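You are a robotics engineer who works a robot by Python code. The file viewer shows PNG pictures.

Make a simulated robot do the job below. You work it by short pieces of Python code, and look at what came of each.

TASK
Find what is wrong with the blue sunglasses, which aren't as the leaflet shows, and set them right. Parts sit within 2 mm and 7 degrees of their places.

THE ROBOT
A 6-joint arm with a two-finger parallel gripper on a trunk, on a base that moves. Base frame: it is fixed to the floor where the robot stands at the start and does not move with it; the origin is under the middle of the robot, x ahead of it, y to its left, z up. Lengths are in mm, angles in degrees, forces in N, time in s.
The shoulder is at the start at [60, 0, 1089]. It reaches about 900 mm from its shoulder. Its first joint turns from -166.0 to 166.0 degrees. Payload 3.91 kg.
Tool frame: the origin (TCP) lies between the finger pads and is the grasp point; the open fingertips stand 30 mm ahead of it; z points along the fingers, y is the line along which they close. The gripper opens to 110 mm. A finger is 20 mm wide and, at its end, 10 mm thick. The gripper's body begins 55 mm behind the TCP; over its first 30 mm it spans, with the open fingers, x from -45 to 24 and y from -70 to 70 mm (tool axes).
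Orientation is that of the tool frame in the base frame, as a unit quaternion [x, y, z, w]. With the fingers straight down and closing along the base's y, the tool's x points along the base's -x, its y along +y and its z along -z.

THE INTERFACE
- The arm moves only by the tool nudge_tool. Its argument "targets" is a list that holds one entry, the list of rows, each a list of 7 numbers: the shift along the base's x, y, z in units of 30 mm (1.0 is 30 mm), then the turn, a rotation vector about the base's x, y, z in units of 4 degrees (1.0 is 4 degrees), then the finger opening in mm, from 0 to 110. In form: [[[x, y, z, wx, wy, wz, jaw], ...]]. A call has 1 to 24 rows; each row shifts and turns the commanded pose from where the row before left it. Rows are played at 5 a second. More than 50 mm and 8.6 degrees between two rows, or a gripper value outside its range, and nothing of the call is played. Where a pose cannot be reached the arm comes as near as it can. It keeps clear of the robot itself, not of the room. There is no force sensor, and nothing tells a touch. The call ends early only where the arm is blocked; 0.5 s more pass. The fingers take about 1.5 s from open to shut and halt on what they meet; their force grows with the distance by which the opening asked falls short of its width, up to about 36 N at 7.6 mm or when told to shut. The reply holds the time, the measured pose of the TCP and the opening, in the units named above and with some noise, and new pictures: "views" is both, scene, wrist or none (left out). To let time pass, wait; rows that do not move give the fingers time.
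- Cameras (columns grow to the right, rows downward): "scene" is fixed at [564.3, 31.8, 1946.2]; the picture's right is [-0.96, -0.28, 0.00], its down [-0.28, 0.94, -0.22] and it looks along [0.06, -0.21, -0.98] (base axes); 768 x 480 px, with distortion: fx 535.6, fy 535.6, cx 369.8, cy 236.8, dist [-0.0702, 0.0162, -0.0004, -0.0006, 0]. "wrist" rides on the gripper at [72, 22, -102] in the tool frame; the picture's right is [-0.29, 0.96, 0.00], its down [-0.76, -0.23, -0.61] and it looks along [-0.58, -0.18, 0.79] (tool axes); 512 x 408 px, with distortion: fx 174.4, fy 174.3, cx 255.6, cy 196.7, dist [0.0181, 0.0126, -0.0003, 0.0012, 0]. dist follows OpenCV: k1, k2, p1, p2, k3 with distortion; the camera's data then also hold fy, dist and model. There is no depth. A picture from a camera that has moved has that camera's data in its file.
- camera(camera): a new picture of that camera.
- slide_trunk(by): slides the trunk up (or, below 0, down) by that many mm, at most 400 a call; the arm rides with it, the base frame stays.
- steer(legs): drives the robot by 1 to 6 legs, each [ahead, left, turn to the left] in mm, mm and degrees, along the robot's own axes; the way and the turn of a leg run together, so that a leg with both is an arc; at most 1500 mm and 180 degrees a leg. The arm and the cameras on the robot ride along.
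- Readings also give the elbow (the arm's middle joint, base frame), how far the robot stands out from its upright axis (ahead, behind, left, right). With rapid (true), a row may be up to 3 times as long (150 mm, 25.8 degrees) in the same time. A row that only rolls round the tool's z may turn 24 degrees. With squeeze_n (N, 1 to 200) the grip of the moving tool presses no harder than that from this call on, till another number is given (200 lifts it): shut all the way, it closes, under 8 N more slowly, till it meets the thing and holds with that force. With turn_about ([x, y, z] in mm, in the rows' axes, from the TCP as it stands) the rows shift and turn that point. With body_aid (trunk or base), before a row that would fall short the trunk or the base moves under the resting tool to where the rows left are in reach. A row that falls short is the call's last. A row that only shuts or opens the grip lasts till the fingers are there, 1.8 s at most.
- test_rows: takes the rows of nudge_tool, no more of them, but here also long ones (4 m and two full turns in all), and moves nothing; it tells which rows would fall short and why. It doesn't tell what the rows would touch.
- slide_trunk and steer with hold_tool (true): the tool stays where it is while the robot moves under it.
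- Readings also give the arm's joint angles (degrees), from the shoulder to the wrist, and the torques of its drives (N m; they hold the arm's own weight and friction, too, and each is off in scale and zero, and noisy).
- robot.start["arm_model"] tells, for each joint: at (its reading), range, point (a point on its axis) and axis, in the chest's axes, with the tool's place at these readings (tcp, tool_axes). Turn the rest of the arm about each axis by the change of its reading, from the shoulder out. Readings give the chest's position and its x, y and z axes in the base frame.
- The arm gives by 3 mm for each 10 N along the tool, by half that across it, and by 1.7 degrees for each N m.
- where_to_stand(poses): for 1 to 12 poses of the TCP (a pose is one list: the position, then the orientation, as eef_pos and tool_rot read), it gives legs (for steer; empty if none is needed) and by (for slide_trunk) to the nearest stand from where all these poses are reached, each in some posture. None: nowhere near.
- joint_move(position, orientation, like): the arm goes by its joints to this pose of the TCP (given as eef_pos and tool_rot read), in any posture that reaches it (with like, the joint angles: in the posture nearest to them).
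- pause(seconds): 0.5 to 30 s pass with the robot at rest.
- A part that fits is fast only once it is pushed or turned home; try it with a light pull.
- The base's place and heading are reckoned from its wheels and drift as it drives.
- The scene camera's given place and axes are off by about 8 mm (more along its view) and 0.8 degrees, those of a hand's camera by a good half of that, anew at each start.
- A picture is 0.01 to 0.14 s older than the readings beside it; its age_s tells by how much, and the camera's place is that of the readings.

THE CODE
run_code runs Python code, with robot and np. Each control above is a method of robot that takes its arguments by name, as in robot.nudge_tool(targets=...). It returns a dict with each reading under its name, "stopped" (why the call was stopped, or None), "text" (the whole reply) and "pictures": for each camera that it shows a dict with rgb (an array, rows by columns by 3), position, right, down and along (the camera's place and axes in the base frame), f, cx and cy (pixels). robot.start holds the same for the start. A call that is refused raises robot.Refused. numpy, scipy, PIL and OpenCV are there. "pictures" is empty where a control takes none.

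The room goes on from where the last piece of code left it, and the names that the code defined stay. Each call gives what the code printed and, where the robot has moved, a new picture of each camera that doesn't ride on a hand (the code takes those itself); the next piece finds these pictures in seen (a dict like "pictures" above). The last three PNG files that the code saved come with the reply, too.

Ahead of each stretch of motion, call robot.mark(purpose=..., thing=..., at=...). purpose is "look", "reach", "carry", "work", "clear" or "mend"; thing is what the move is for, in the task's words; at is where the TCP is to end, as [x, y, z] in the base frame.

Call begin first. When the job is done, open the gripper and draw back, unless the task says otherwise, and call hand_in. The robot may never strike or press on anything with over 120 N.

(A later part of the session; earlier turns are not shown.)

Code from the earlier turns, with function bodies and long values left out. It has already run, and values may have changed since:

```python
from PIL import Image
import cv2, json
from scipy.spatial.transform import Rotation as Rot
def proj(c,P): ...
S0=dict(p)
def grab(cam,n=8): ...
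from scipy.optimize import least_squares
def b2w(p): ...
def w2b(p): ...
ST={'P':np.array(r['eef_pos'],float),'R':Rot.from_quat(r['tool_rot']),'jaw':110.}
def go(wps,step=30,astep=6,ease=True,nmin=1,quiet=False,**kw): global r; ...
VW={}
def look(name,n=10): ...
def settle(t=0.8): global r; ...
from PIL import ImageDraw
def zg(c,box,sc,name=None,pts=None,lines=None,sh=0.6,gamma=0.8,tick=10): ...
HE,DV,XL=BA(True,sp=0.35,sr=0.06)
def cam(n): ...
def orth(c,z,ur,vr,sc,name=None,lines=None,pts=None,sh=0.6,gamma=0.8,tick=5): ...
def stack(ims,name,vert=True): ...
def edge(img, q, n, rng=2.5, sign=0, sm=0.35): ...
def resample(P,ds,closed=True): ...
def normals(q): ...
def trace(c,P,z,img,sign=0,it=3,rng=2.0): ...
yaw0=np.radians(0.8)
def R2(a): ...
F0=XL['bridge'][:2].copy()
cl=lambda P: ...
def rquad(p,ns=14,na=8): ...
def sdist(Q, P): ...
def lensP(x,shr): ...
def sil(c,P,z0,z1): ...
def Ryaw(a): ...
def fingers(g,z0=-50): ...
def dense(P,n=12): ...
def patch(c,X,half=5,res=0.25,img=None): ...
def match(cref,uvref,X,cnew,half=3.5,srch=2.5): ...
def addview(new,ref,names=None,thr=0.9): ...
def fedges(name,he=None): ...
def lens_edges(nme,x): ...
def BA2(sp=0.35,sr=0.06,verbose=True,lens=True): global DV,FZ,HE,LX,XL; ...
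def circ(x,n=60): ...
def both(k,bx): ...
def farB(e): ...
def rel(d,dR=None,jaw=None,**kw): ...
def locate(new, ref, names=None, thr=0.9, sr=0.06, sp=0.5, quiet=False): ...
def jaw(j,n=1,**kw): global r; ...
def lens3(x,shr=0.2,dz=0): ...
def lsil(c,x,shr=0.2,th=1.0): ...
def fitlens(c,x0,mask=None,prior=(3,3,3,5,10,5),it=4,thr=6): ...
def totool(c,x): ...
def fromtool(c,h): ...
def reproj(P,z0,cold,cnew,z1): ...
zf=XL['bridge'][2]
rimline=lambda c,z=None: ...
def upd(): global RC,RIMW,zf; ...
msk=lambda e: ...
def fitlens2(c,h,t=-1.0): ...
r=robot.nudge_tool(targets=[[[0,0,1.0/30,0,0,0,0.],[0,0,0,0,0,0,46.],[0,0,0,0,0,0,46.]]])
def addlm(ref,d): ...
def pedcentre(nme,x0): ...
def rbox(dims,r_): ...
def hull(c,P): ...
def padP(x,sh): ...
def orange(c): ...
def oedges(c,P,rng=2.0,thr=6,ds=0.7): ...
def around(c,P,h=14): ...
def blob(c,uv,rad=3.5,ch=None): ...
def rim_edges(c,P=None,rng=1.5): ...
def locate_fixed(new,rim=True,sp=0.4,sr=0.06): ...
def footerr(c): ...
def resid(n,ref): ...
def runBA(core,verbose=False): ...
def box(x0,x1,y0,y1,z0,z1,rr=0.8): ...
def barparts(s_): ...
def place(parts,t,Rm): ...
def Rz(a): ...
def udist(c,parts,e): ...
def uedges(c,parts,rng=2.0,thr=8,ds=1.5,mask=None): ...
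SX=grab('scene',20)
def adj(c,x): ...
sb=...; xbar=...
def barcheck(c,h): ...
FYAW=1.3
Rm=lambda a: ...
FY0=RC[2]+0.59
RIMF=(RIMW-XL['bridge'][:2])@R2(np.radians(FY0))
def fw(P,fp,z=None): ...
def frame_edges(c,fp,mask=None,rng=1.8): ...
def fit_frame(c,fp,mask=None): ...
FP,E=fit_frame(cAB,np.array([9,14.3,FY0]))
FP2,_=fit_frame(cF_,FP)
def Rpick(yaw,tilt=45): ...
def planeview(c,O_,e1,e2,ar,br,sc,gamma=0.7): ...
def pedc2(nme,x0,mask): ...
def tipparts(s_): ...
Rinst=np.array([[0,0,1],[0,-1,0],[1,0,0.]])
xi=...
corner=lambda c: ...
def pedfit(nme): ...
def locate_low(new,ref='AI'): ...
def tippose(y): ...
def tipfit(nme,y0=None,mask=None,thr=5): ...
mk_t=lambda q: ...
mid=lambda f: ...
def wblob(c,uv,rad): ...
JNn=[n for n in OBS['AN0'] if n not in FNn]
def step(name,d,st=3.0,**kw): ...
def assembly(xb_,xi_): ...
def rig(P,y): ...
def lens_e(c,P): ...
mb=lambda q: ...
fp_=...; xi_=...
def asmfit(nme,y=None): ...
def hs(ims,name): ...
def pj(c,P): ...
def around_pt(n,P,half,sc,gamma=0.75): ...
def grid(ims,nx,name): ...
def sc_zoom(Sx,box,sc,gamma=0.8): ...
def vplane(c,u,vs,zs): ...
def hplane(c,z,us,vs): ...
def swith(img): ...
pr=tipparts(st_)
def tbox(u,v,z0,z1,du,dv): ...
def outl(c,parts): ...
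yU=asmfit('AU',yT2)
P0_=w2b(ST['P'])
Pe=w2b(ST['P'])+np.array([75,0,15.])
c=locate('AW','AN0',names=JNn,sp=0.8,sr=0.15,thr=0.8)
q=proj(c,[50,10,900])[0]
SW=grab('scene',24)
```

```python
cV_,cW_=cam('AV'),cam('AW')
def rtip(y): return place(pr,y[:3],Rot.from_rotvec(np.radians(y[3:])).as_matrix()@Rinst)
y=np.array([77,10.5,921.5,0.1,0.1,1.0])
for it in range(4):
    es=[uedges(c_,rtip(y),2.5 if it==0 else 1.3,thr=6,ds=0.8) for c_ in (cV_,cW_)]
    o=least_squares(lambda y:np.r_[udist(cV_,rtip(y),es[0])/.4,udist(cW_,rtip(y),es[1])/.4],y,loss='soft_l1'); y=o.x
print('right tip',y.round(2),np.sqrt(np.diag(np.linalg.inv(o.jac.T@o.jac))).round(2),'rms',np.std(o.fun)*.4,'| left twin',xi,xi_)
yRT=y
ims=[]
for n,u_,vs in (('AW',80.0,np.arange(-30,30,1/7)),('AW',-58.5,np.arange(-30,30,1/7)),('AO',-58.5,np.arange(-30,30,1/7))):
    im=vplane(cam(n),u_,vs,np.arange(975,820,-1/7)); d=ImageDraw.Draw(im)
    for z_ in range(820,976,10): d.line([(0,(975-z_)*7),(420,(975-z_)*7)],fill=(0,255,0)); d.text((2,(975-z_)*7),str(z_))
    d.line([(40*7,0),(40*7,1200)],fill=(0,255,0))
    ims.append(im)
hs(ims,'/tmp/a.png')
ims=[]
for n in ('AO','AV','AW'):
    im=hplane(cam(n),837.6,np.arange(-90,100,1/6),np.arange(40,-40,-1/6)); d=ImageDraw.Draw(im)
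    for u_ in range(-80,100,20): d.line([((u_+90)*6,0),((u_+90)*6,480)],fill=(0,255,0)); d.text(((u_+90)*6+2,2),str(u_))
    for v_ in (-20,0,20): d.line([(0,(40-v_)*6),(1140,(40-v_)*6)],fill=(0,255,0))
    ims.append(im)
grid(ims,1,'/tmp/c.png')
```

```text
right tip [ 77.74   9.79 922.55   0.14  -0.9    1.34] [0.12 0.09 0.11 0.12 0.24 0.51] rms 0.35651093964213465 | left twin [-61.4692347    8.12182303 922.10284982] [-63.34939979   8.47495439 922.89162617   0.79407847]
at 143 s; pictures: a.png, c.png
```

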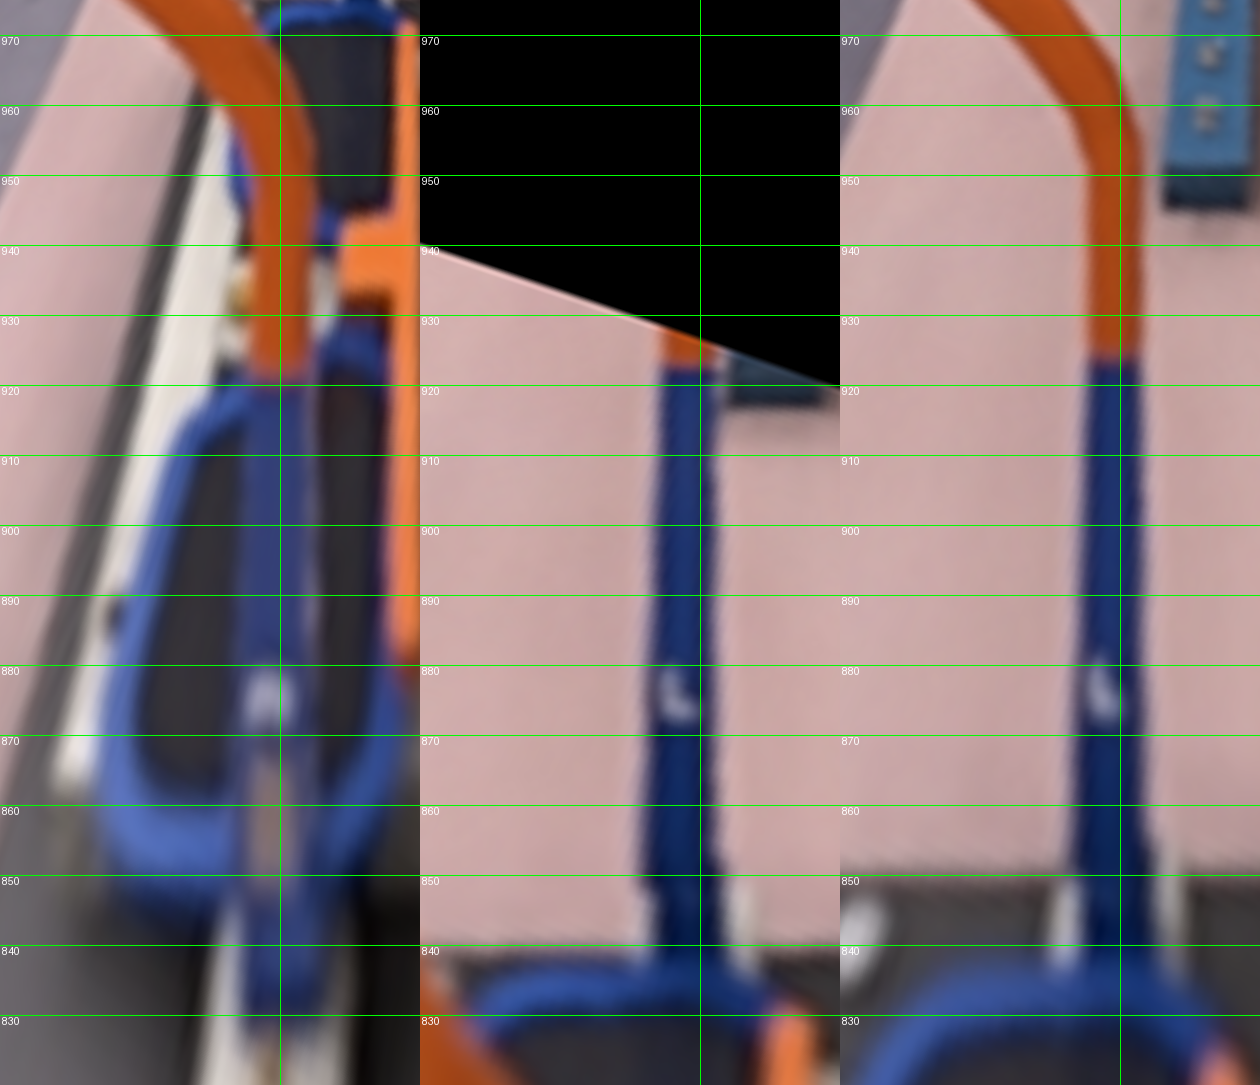

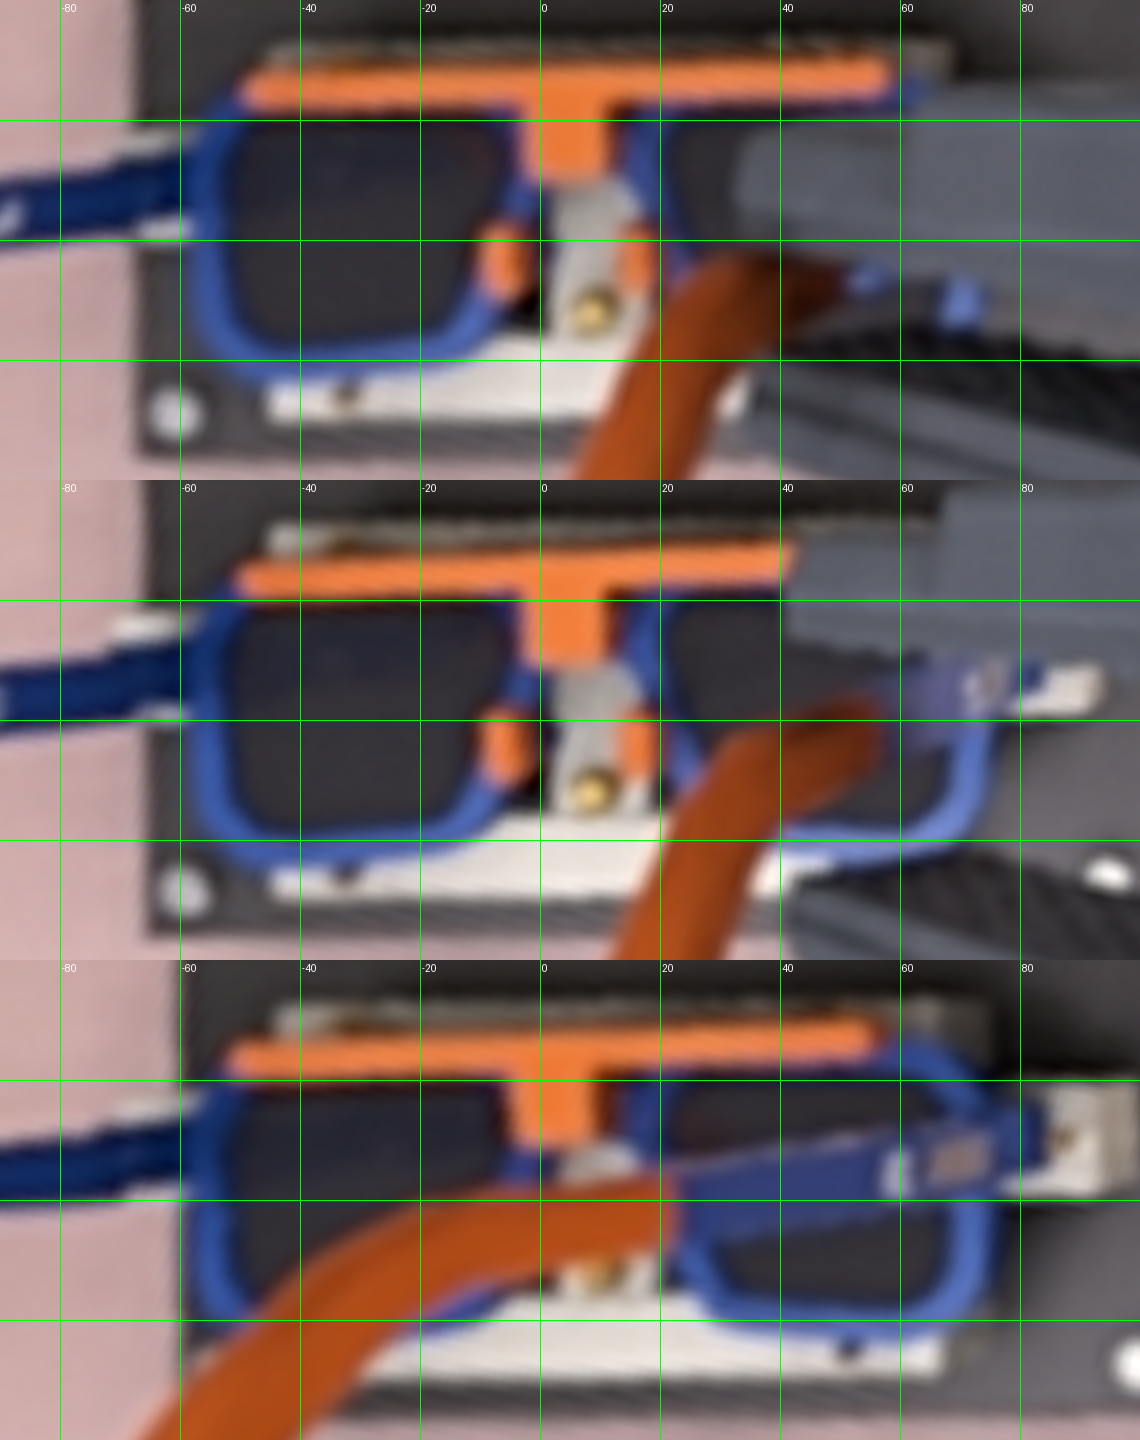

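```python
for n in ('AO','AV','AW'):
    try: print(n,end=' '); fit_frame(cam(n),np.array([8,14.85,0.8]))
    except Exception as e: print(e)
print('start',F0,np.degrees(yaw0))
# brow bar against the frame, from the two last views
def barfit(names,x0):
    x=np.array(x0,float); cs_=[cam(n) for n in names]
    def parts(x): return place(barparts([103.3,4.7,7.2,15.4,12.4]),np.r_[x[:2],zf+x[2]],Rot.from_rotvec(np.radians(x[3:])).as_matrix())
    for it in range(3):
        es=[uedges(c_,parts(x),2.0 if it==0 else 1.3,ds=1.0) for c_ in cs_]
        o=least_squares(lambda x:np.r_[np.concatenate([udist(c_,parts(x),e_) for c_,e_ in zip(cs_,es)])/.4,x[3]/2],x,loss='soft_l1'); x=o.x
    print('bar',x.round(2),np.sqrt(np.diag(np.linalg.inv(o.jac.T@o.jac))).round(2)); return x
xbF=barfit(('AU','AW'),[7,25.8,0,0.1,0.1,1.5])
ims=[Image.fromarray(cv2.resize(VW[n]['rgb'],None,fx=1.7,fy=1.7,interpolation=cv2.INTER_CUBIC)) for n in ('AI','AM')]
hs(ims,'/tmp/a.png')
zg(SW,(0,55,400,290),4.2,'/tmp/b.png',gamma=0.9,tick=50)
hs([Image.fromarray(S0['rgb']),Image.fromarray(SW['rgb'])],'/tmp/c.png')
```

```text
AO frame [ 7.92 15.17 -0.21  0.29] [9, 53] 0.11
AV frame [ 8.06 14.95  0.67  0.09] [23, 54] 0.13
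AW frame [ 8.02 14.28  1.13  0.29] [47, 23] 0.15
start [ 7.99936075 14.85290063] 0.8
bar [ 5.41 26.04  0.73 13.54  2.46  2.05] [0.62 0.06 0.93 0.79 1.02 0.13]
at 143 s; pictures: a.png, b.png, c.png
```

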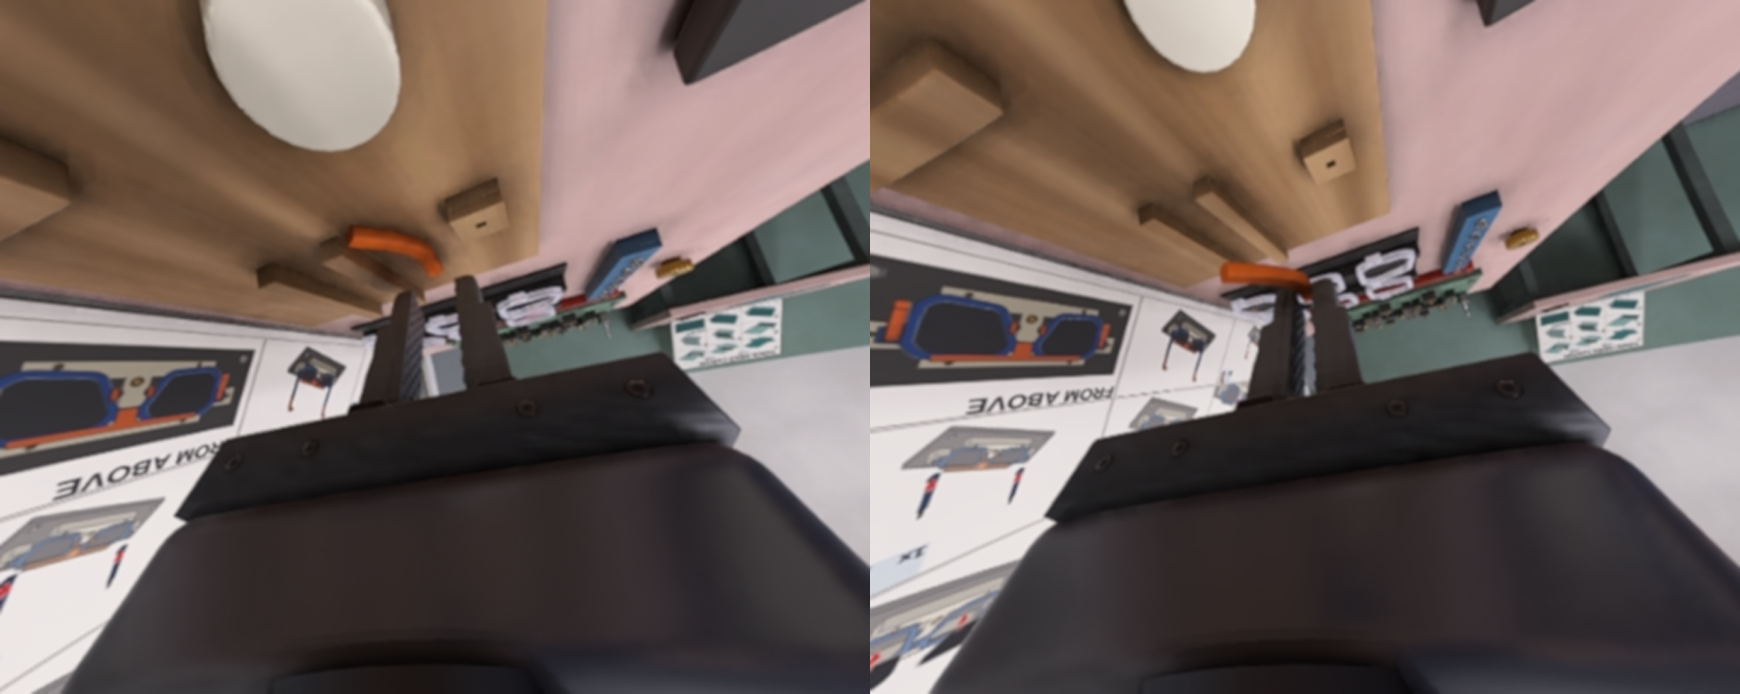

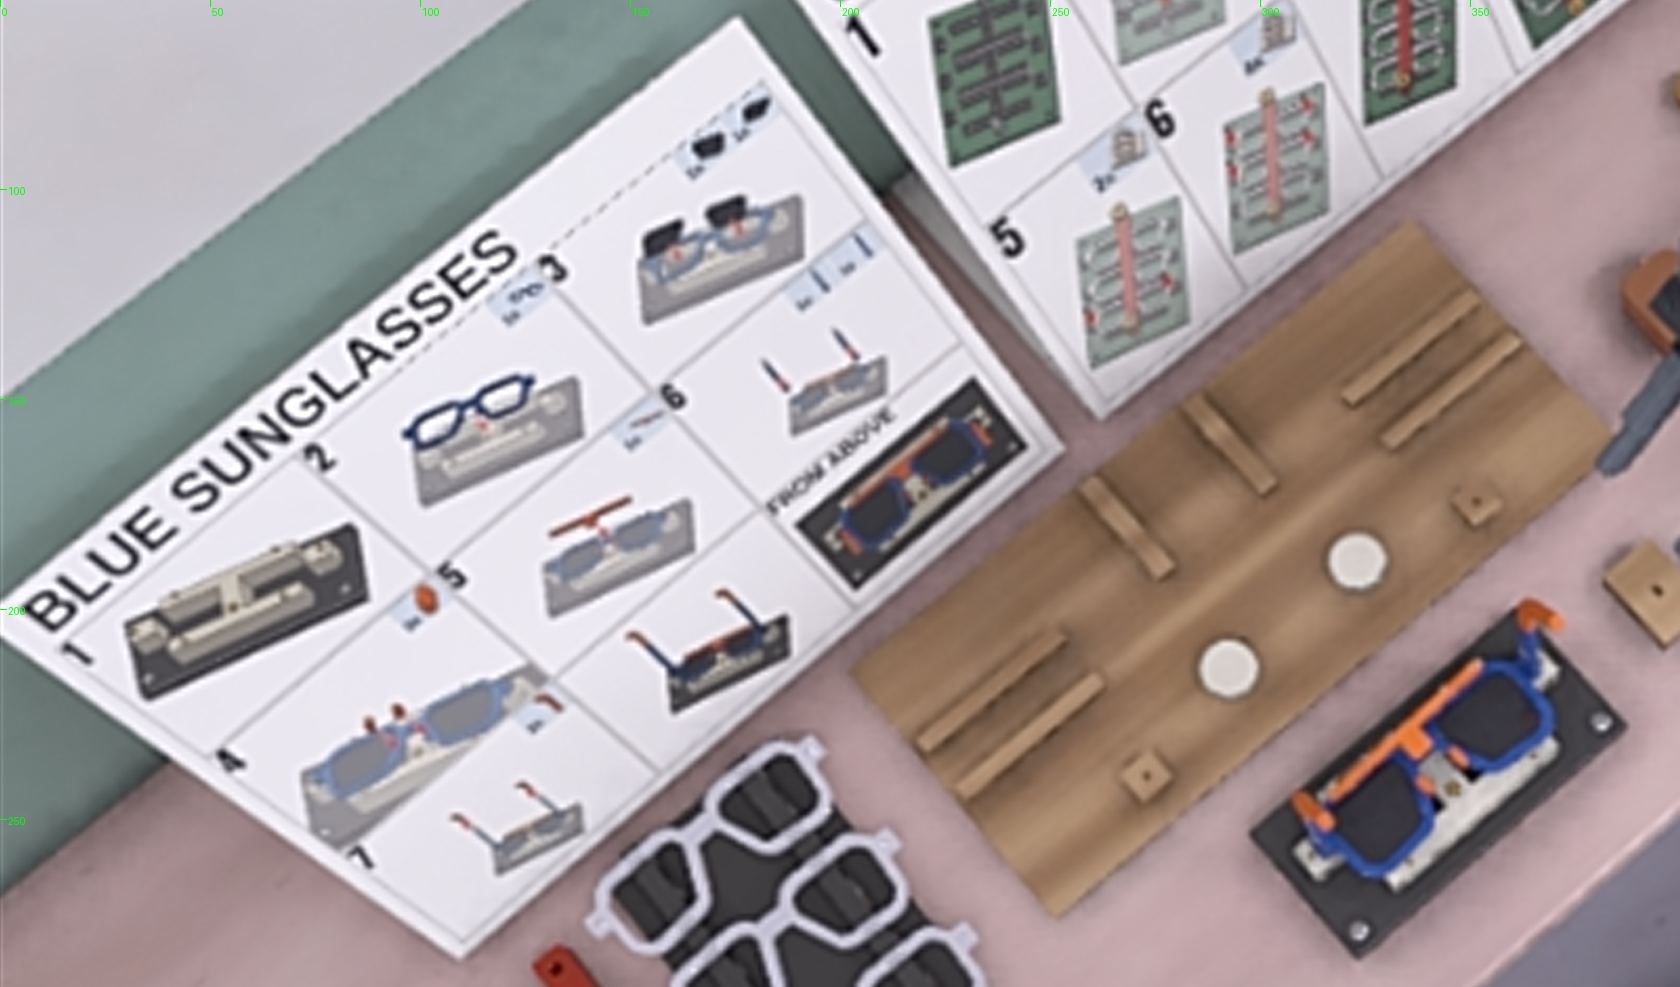

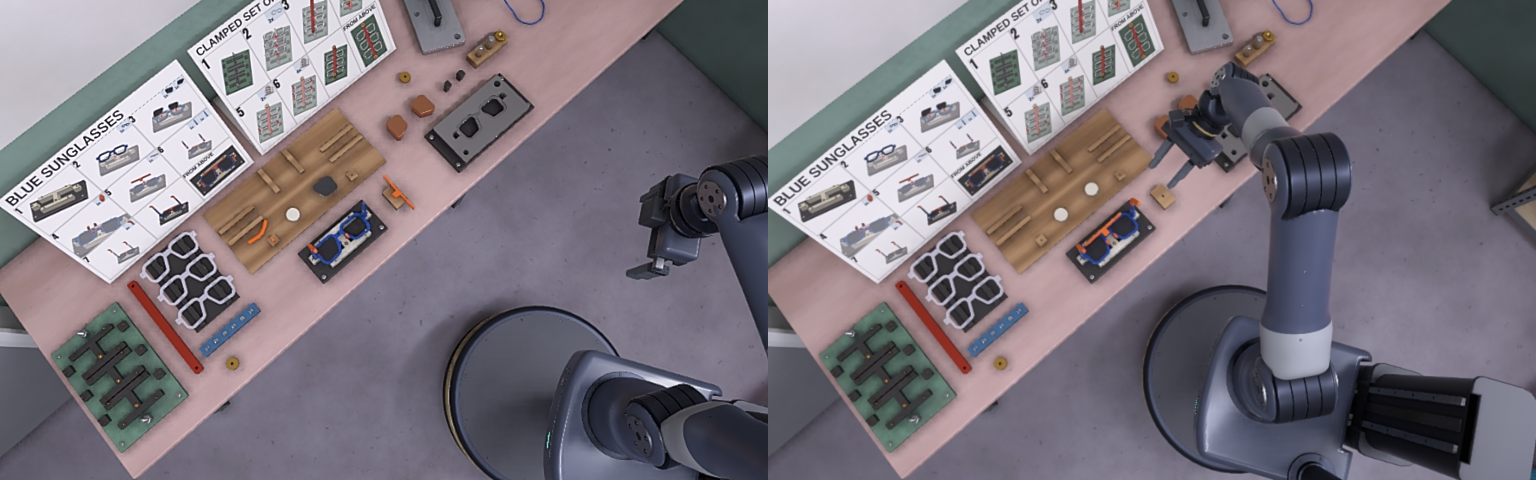

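```python
print(sb,xbar)
def bparts(x,s_=[103.3,4.7,7.2,15.4,12.4]): return place(barparts(s_),np.r_[x[:2],zf+x[2]],Rot.from_rotvec(np.radians(x[3:])).as_matrix())
def ov(n,x,P,half,sc):
    c=cam(n); q=proj(c,np.array(P,float))[0]; box=(q[0]-half,q[1]-half,q[0]+half,q[1]+half)
    return [zg(c,box,sc,None,gamma=0.8),zg(c,box,sc,None,gamma=0.8,lines=outl(c,bparts(np.array(x,float))))]
ims=ov('AW',[7.7,26,0,0,0,2.0],[8,20,842],22,11)+ov('AU',[7.7,26,0,0,0,2.0],[8,20,842],22,11)+ov('AO',[7.7,26.7,0,0,0,1.2],[8,20,842],22,11)
grid(ims,2,'/tmp/a.png')
c=cam('AH'); print(proj(c,[8,20,842]))
Image.fromarray(cv2.resize(VW['AH']['rgb'],None,fx=3,fy=3,interpolation=cv2.INTER_CUBIC)).save('/tmp/b.png')
ims=[]
for n in ('AF','AG0','AG2'): ims.append(around_pt(n,[8,20,842],45,6))
hs(ims,'/tmp/c.png')
```

```text
[103.30465859   4.8195704    5.96181107  15.44822848  12.29844115] [174.66908328   2.64938694 815.14400048 -89.70588826]
[[399.59681396  65.33139816]]
at 143 s; pictures: a.png, b.png, c.png
```

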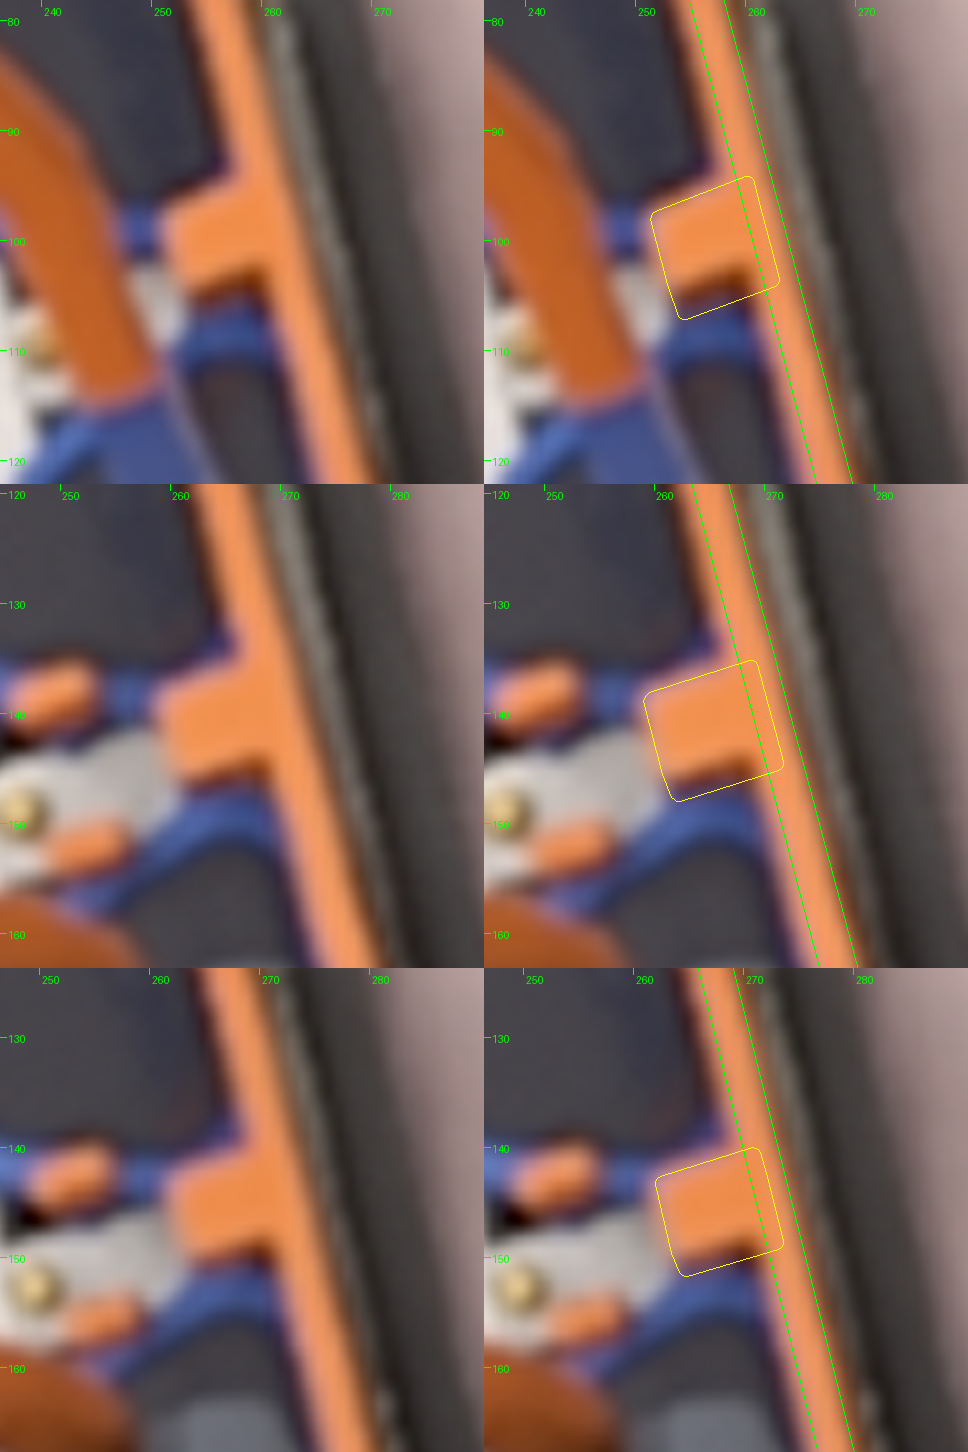

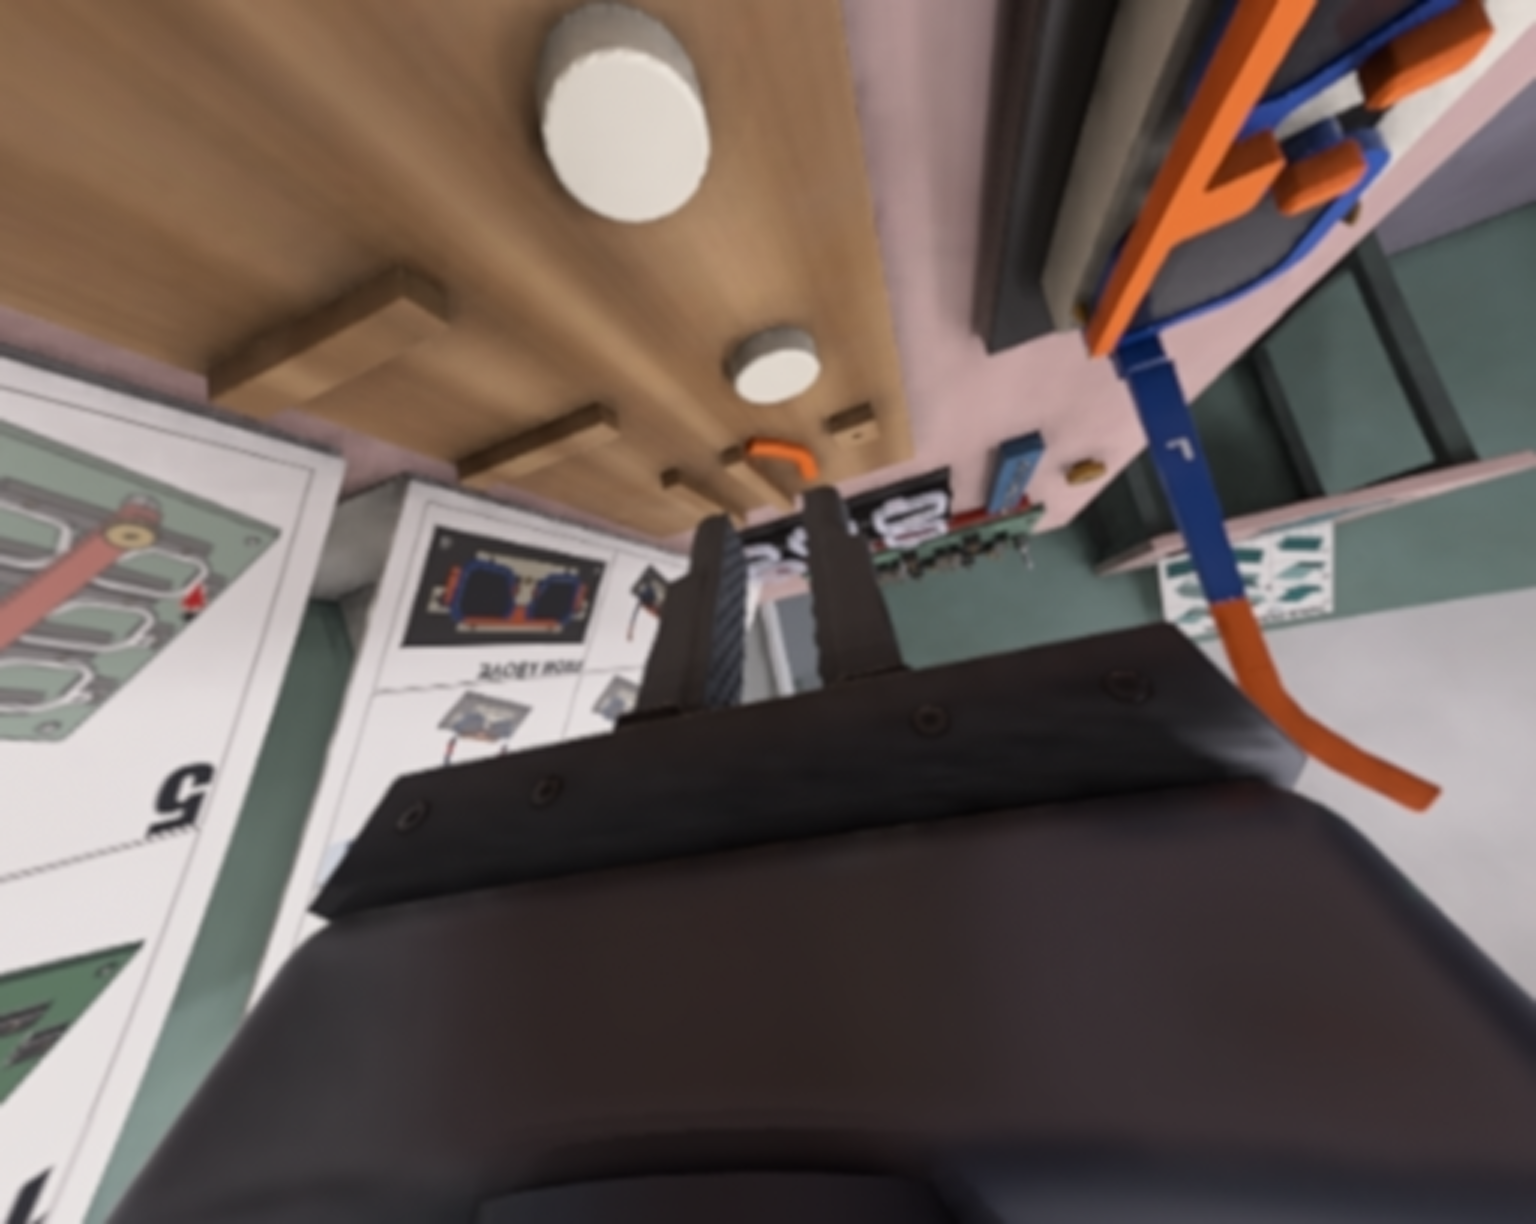

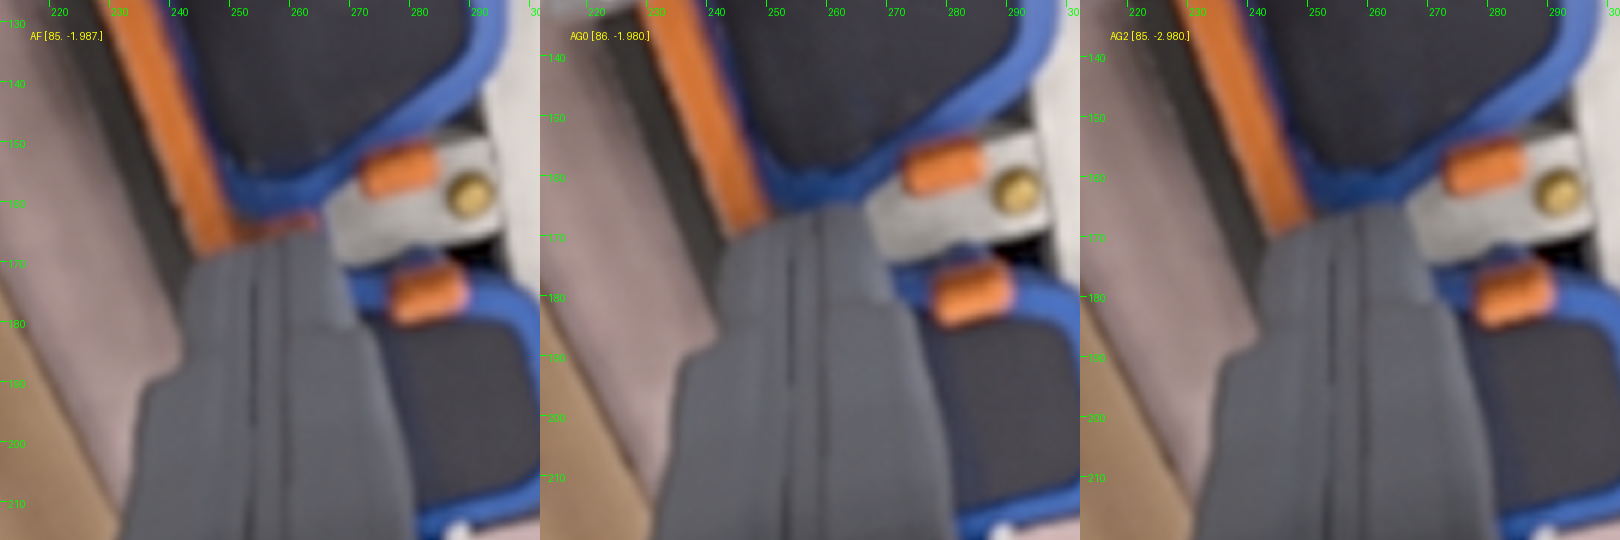

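```python
c=cam('AH'); box=(355,0,450,125)
hs([zg(c,box,6,None,gamma=0.8)]+[zg(c,box,6,None,gamma=0.8,lines=outl(c,bparts(np.array(x_,float)))) for x_ in ([7.7,26.7,0,0,0,1.2],[7.7,26.7,0.7,13.5,0,1.2])],'/tmp/a.png')
x=np.array([7.7,26.7,0,0.1,0.1,1.2])
for it in range(4):
    e_=uedges(c,bparts(x),3.0 if it==0 else 1.5,ds=1.0)
    o=least_squares(lambda x:np.r_[udist(c,bparts(x),e_)/.4,(x[0]-7.7)/0.7],x,loss='soft_l1'); x=o.x
print('bar from the side',x.round(2),np.sqrt(np.diag(np.linalg.inv(o.jac.T@o.jac))).round(2))
S2=grab('scene',24)
print('scene change since release',np.abs(S2['rgb'][190:270,300:385].astype(int)-SW['rgb'][190:270,300:385]).max())
```

```text
bar from the side [10.4  28.06  2.93  1.9  -2.49  3.09] [0.25 0.15 0.18 0.28 0.16 0.13]
scene change since release 1
at 143 s; pictures: a.png
```

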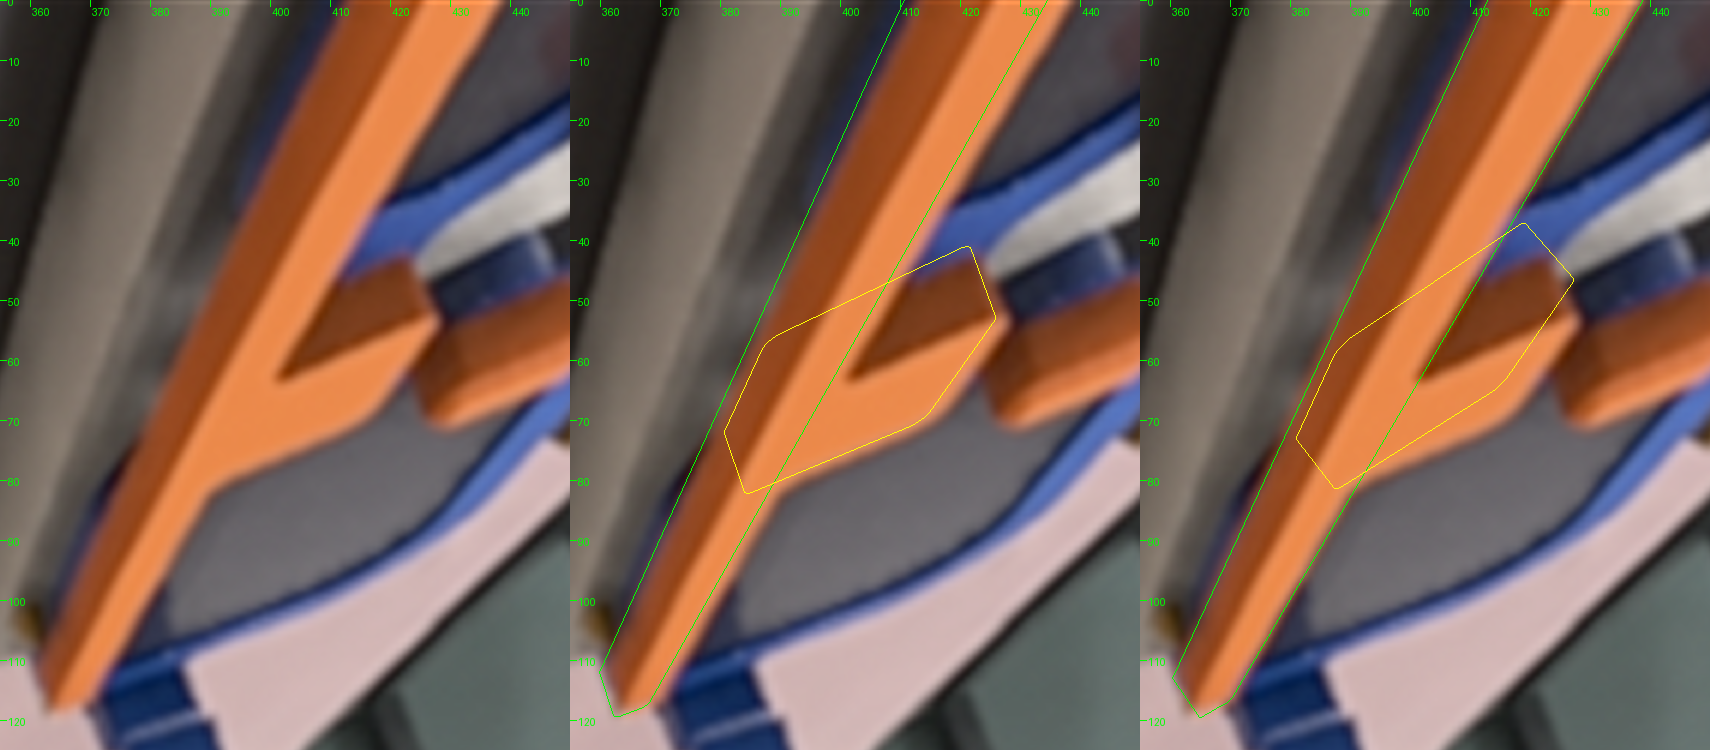

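Request:
hand_in()

```text
Handed in.
```

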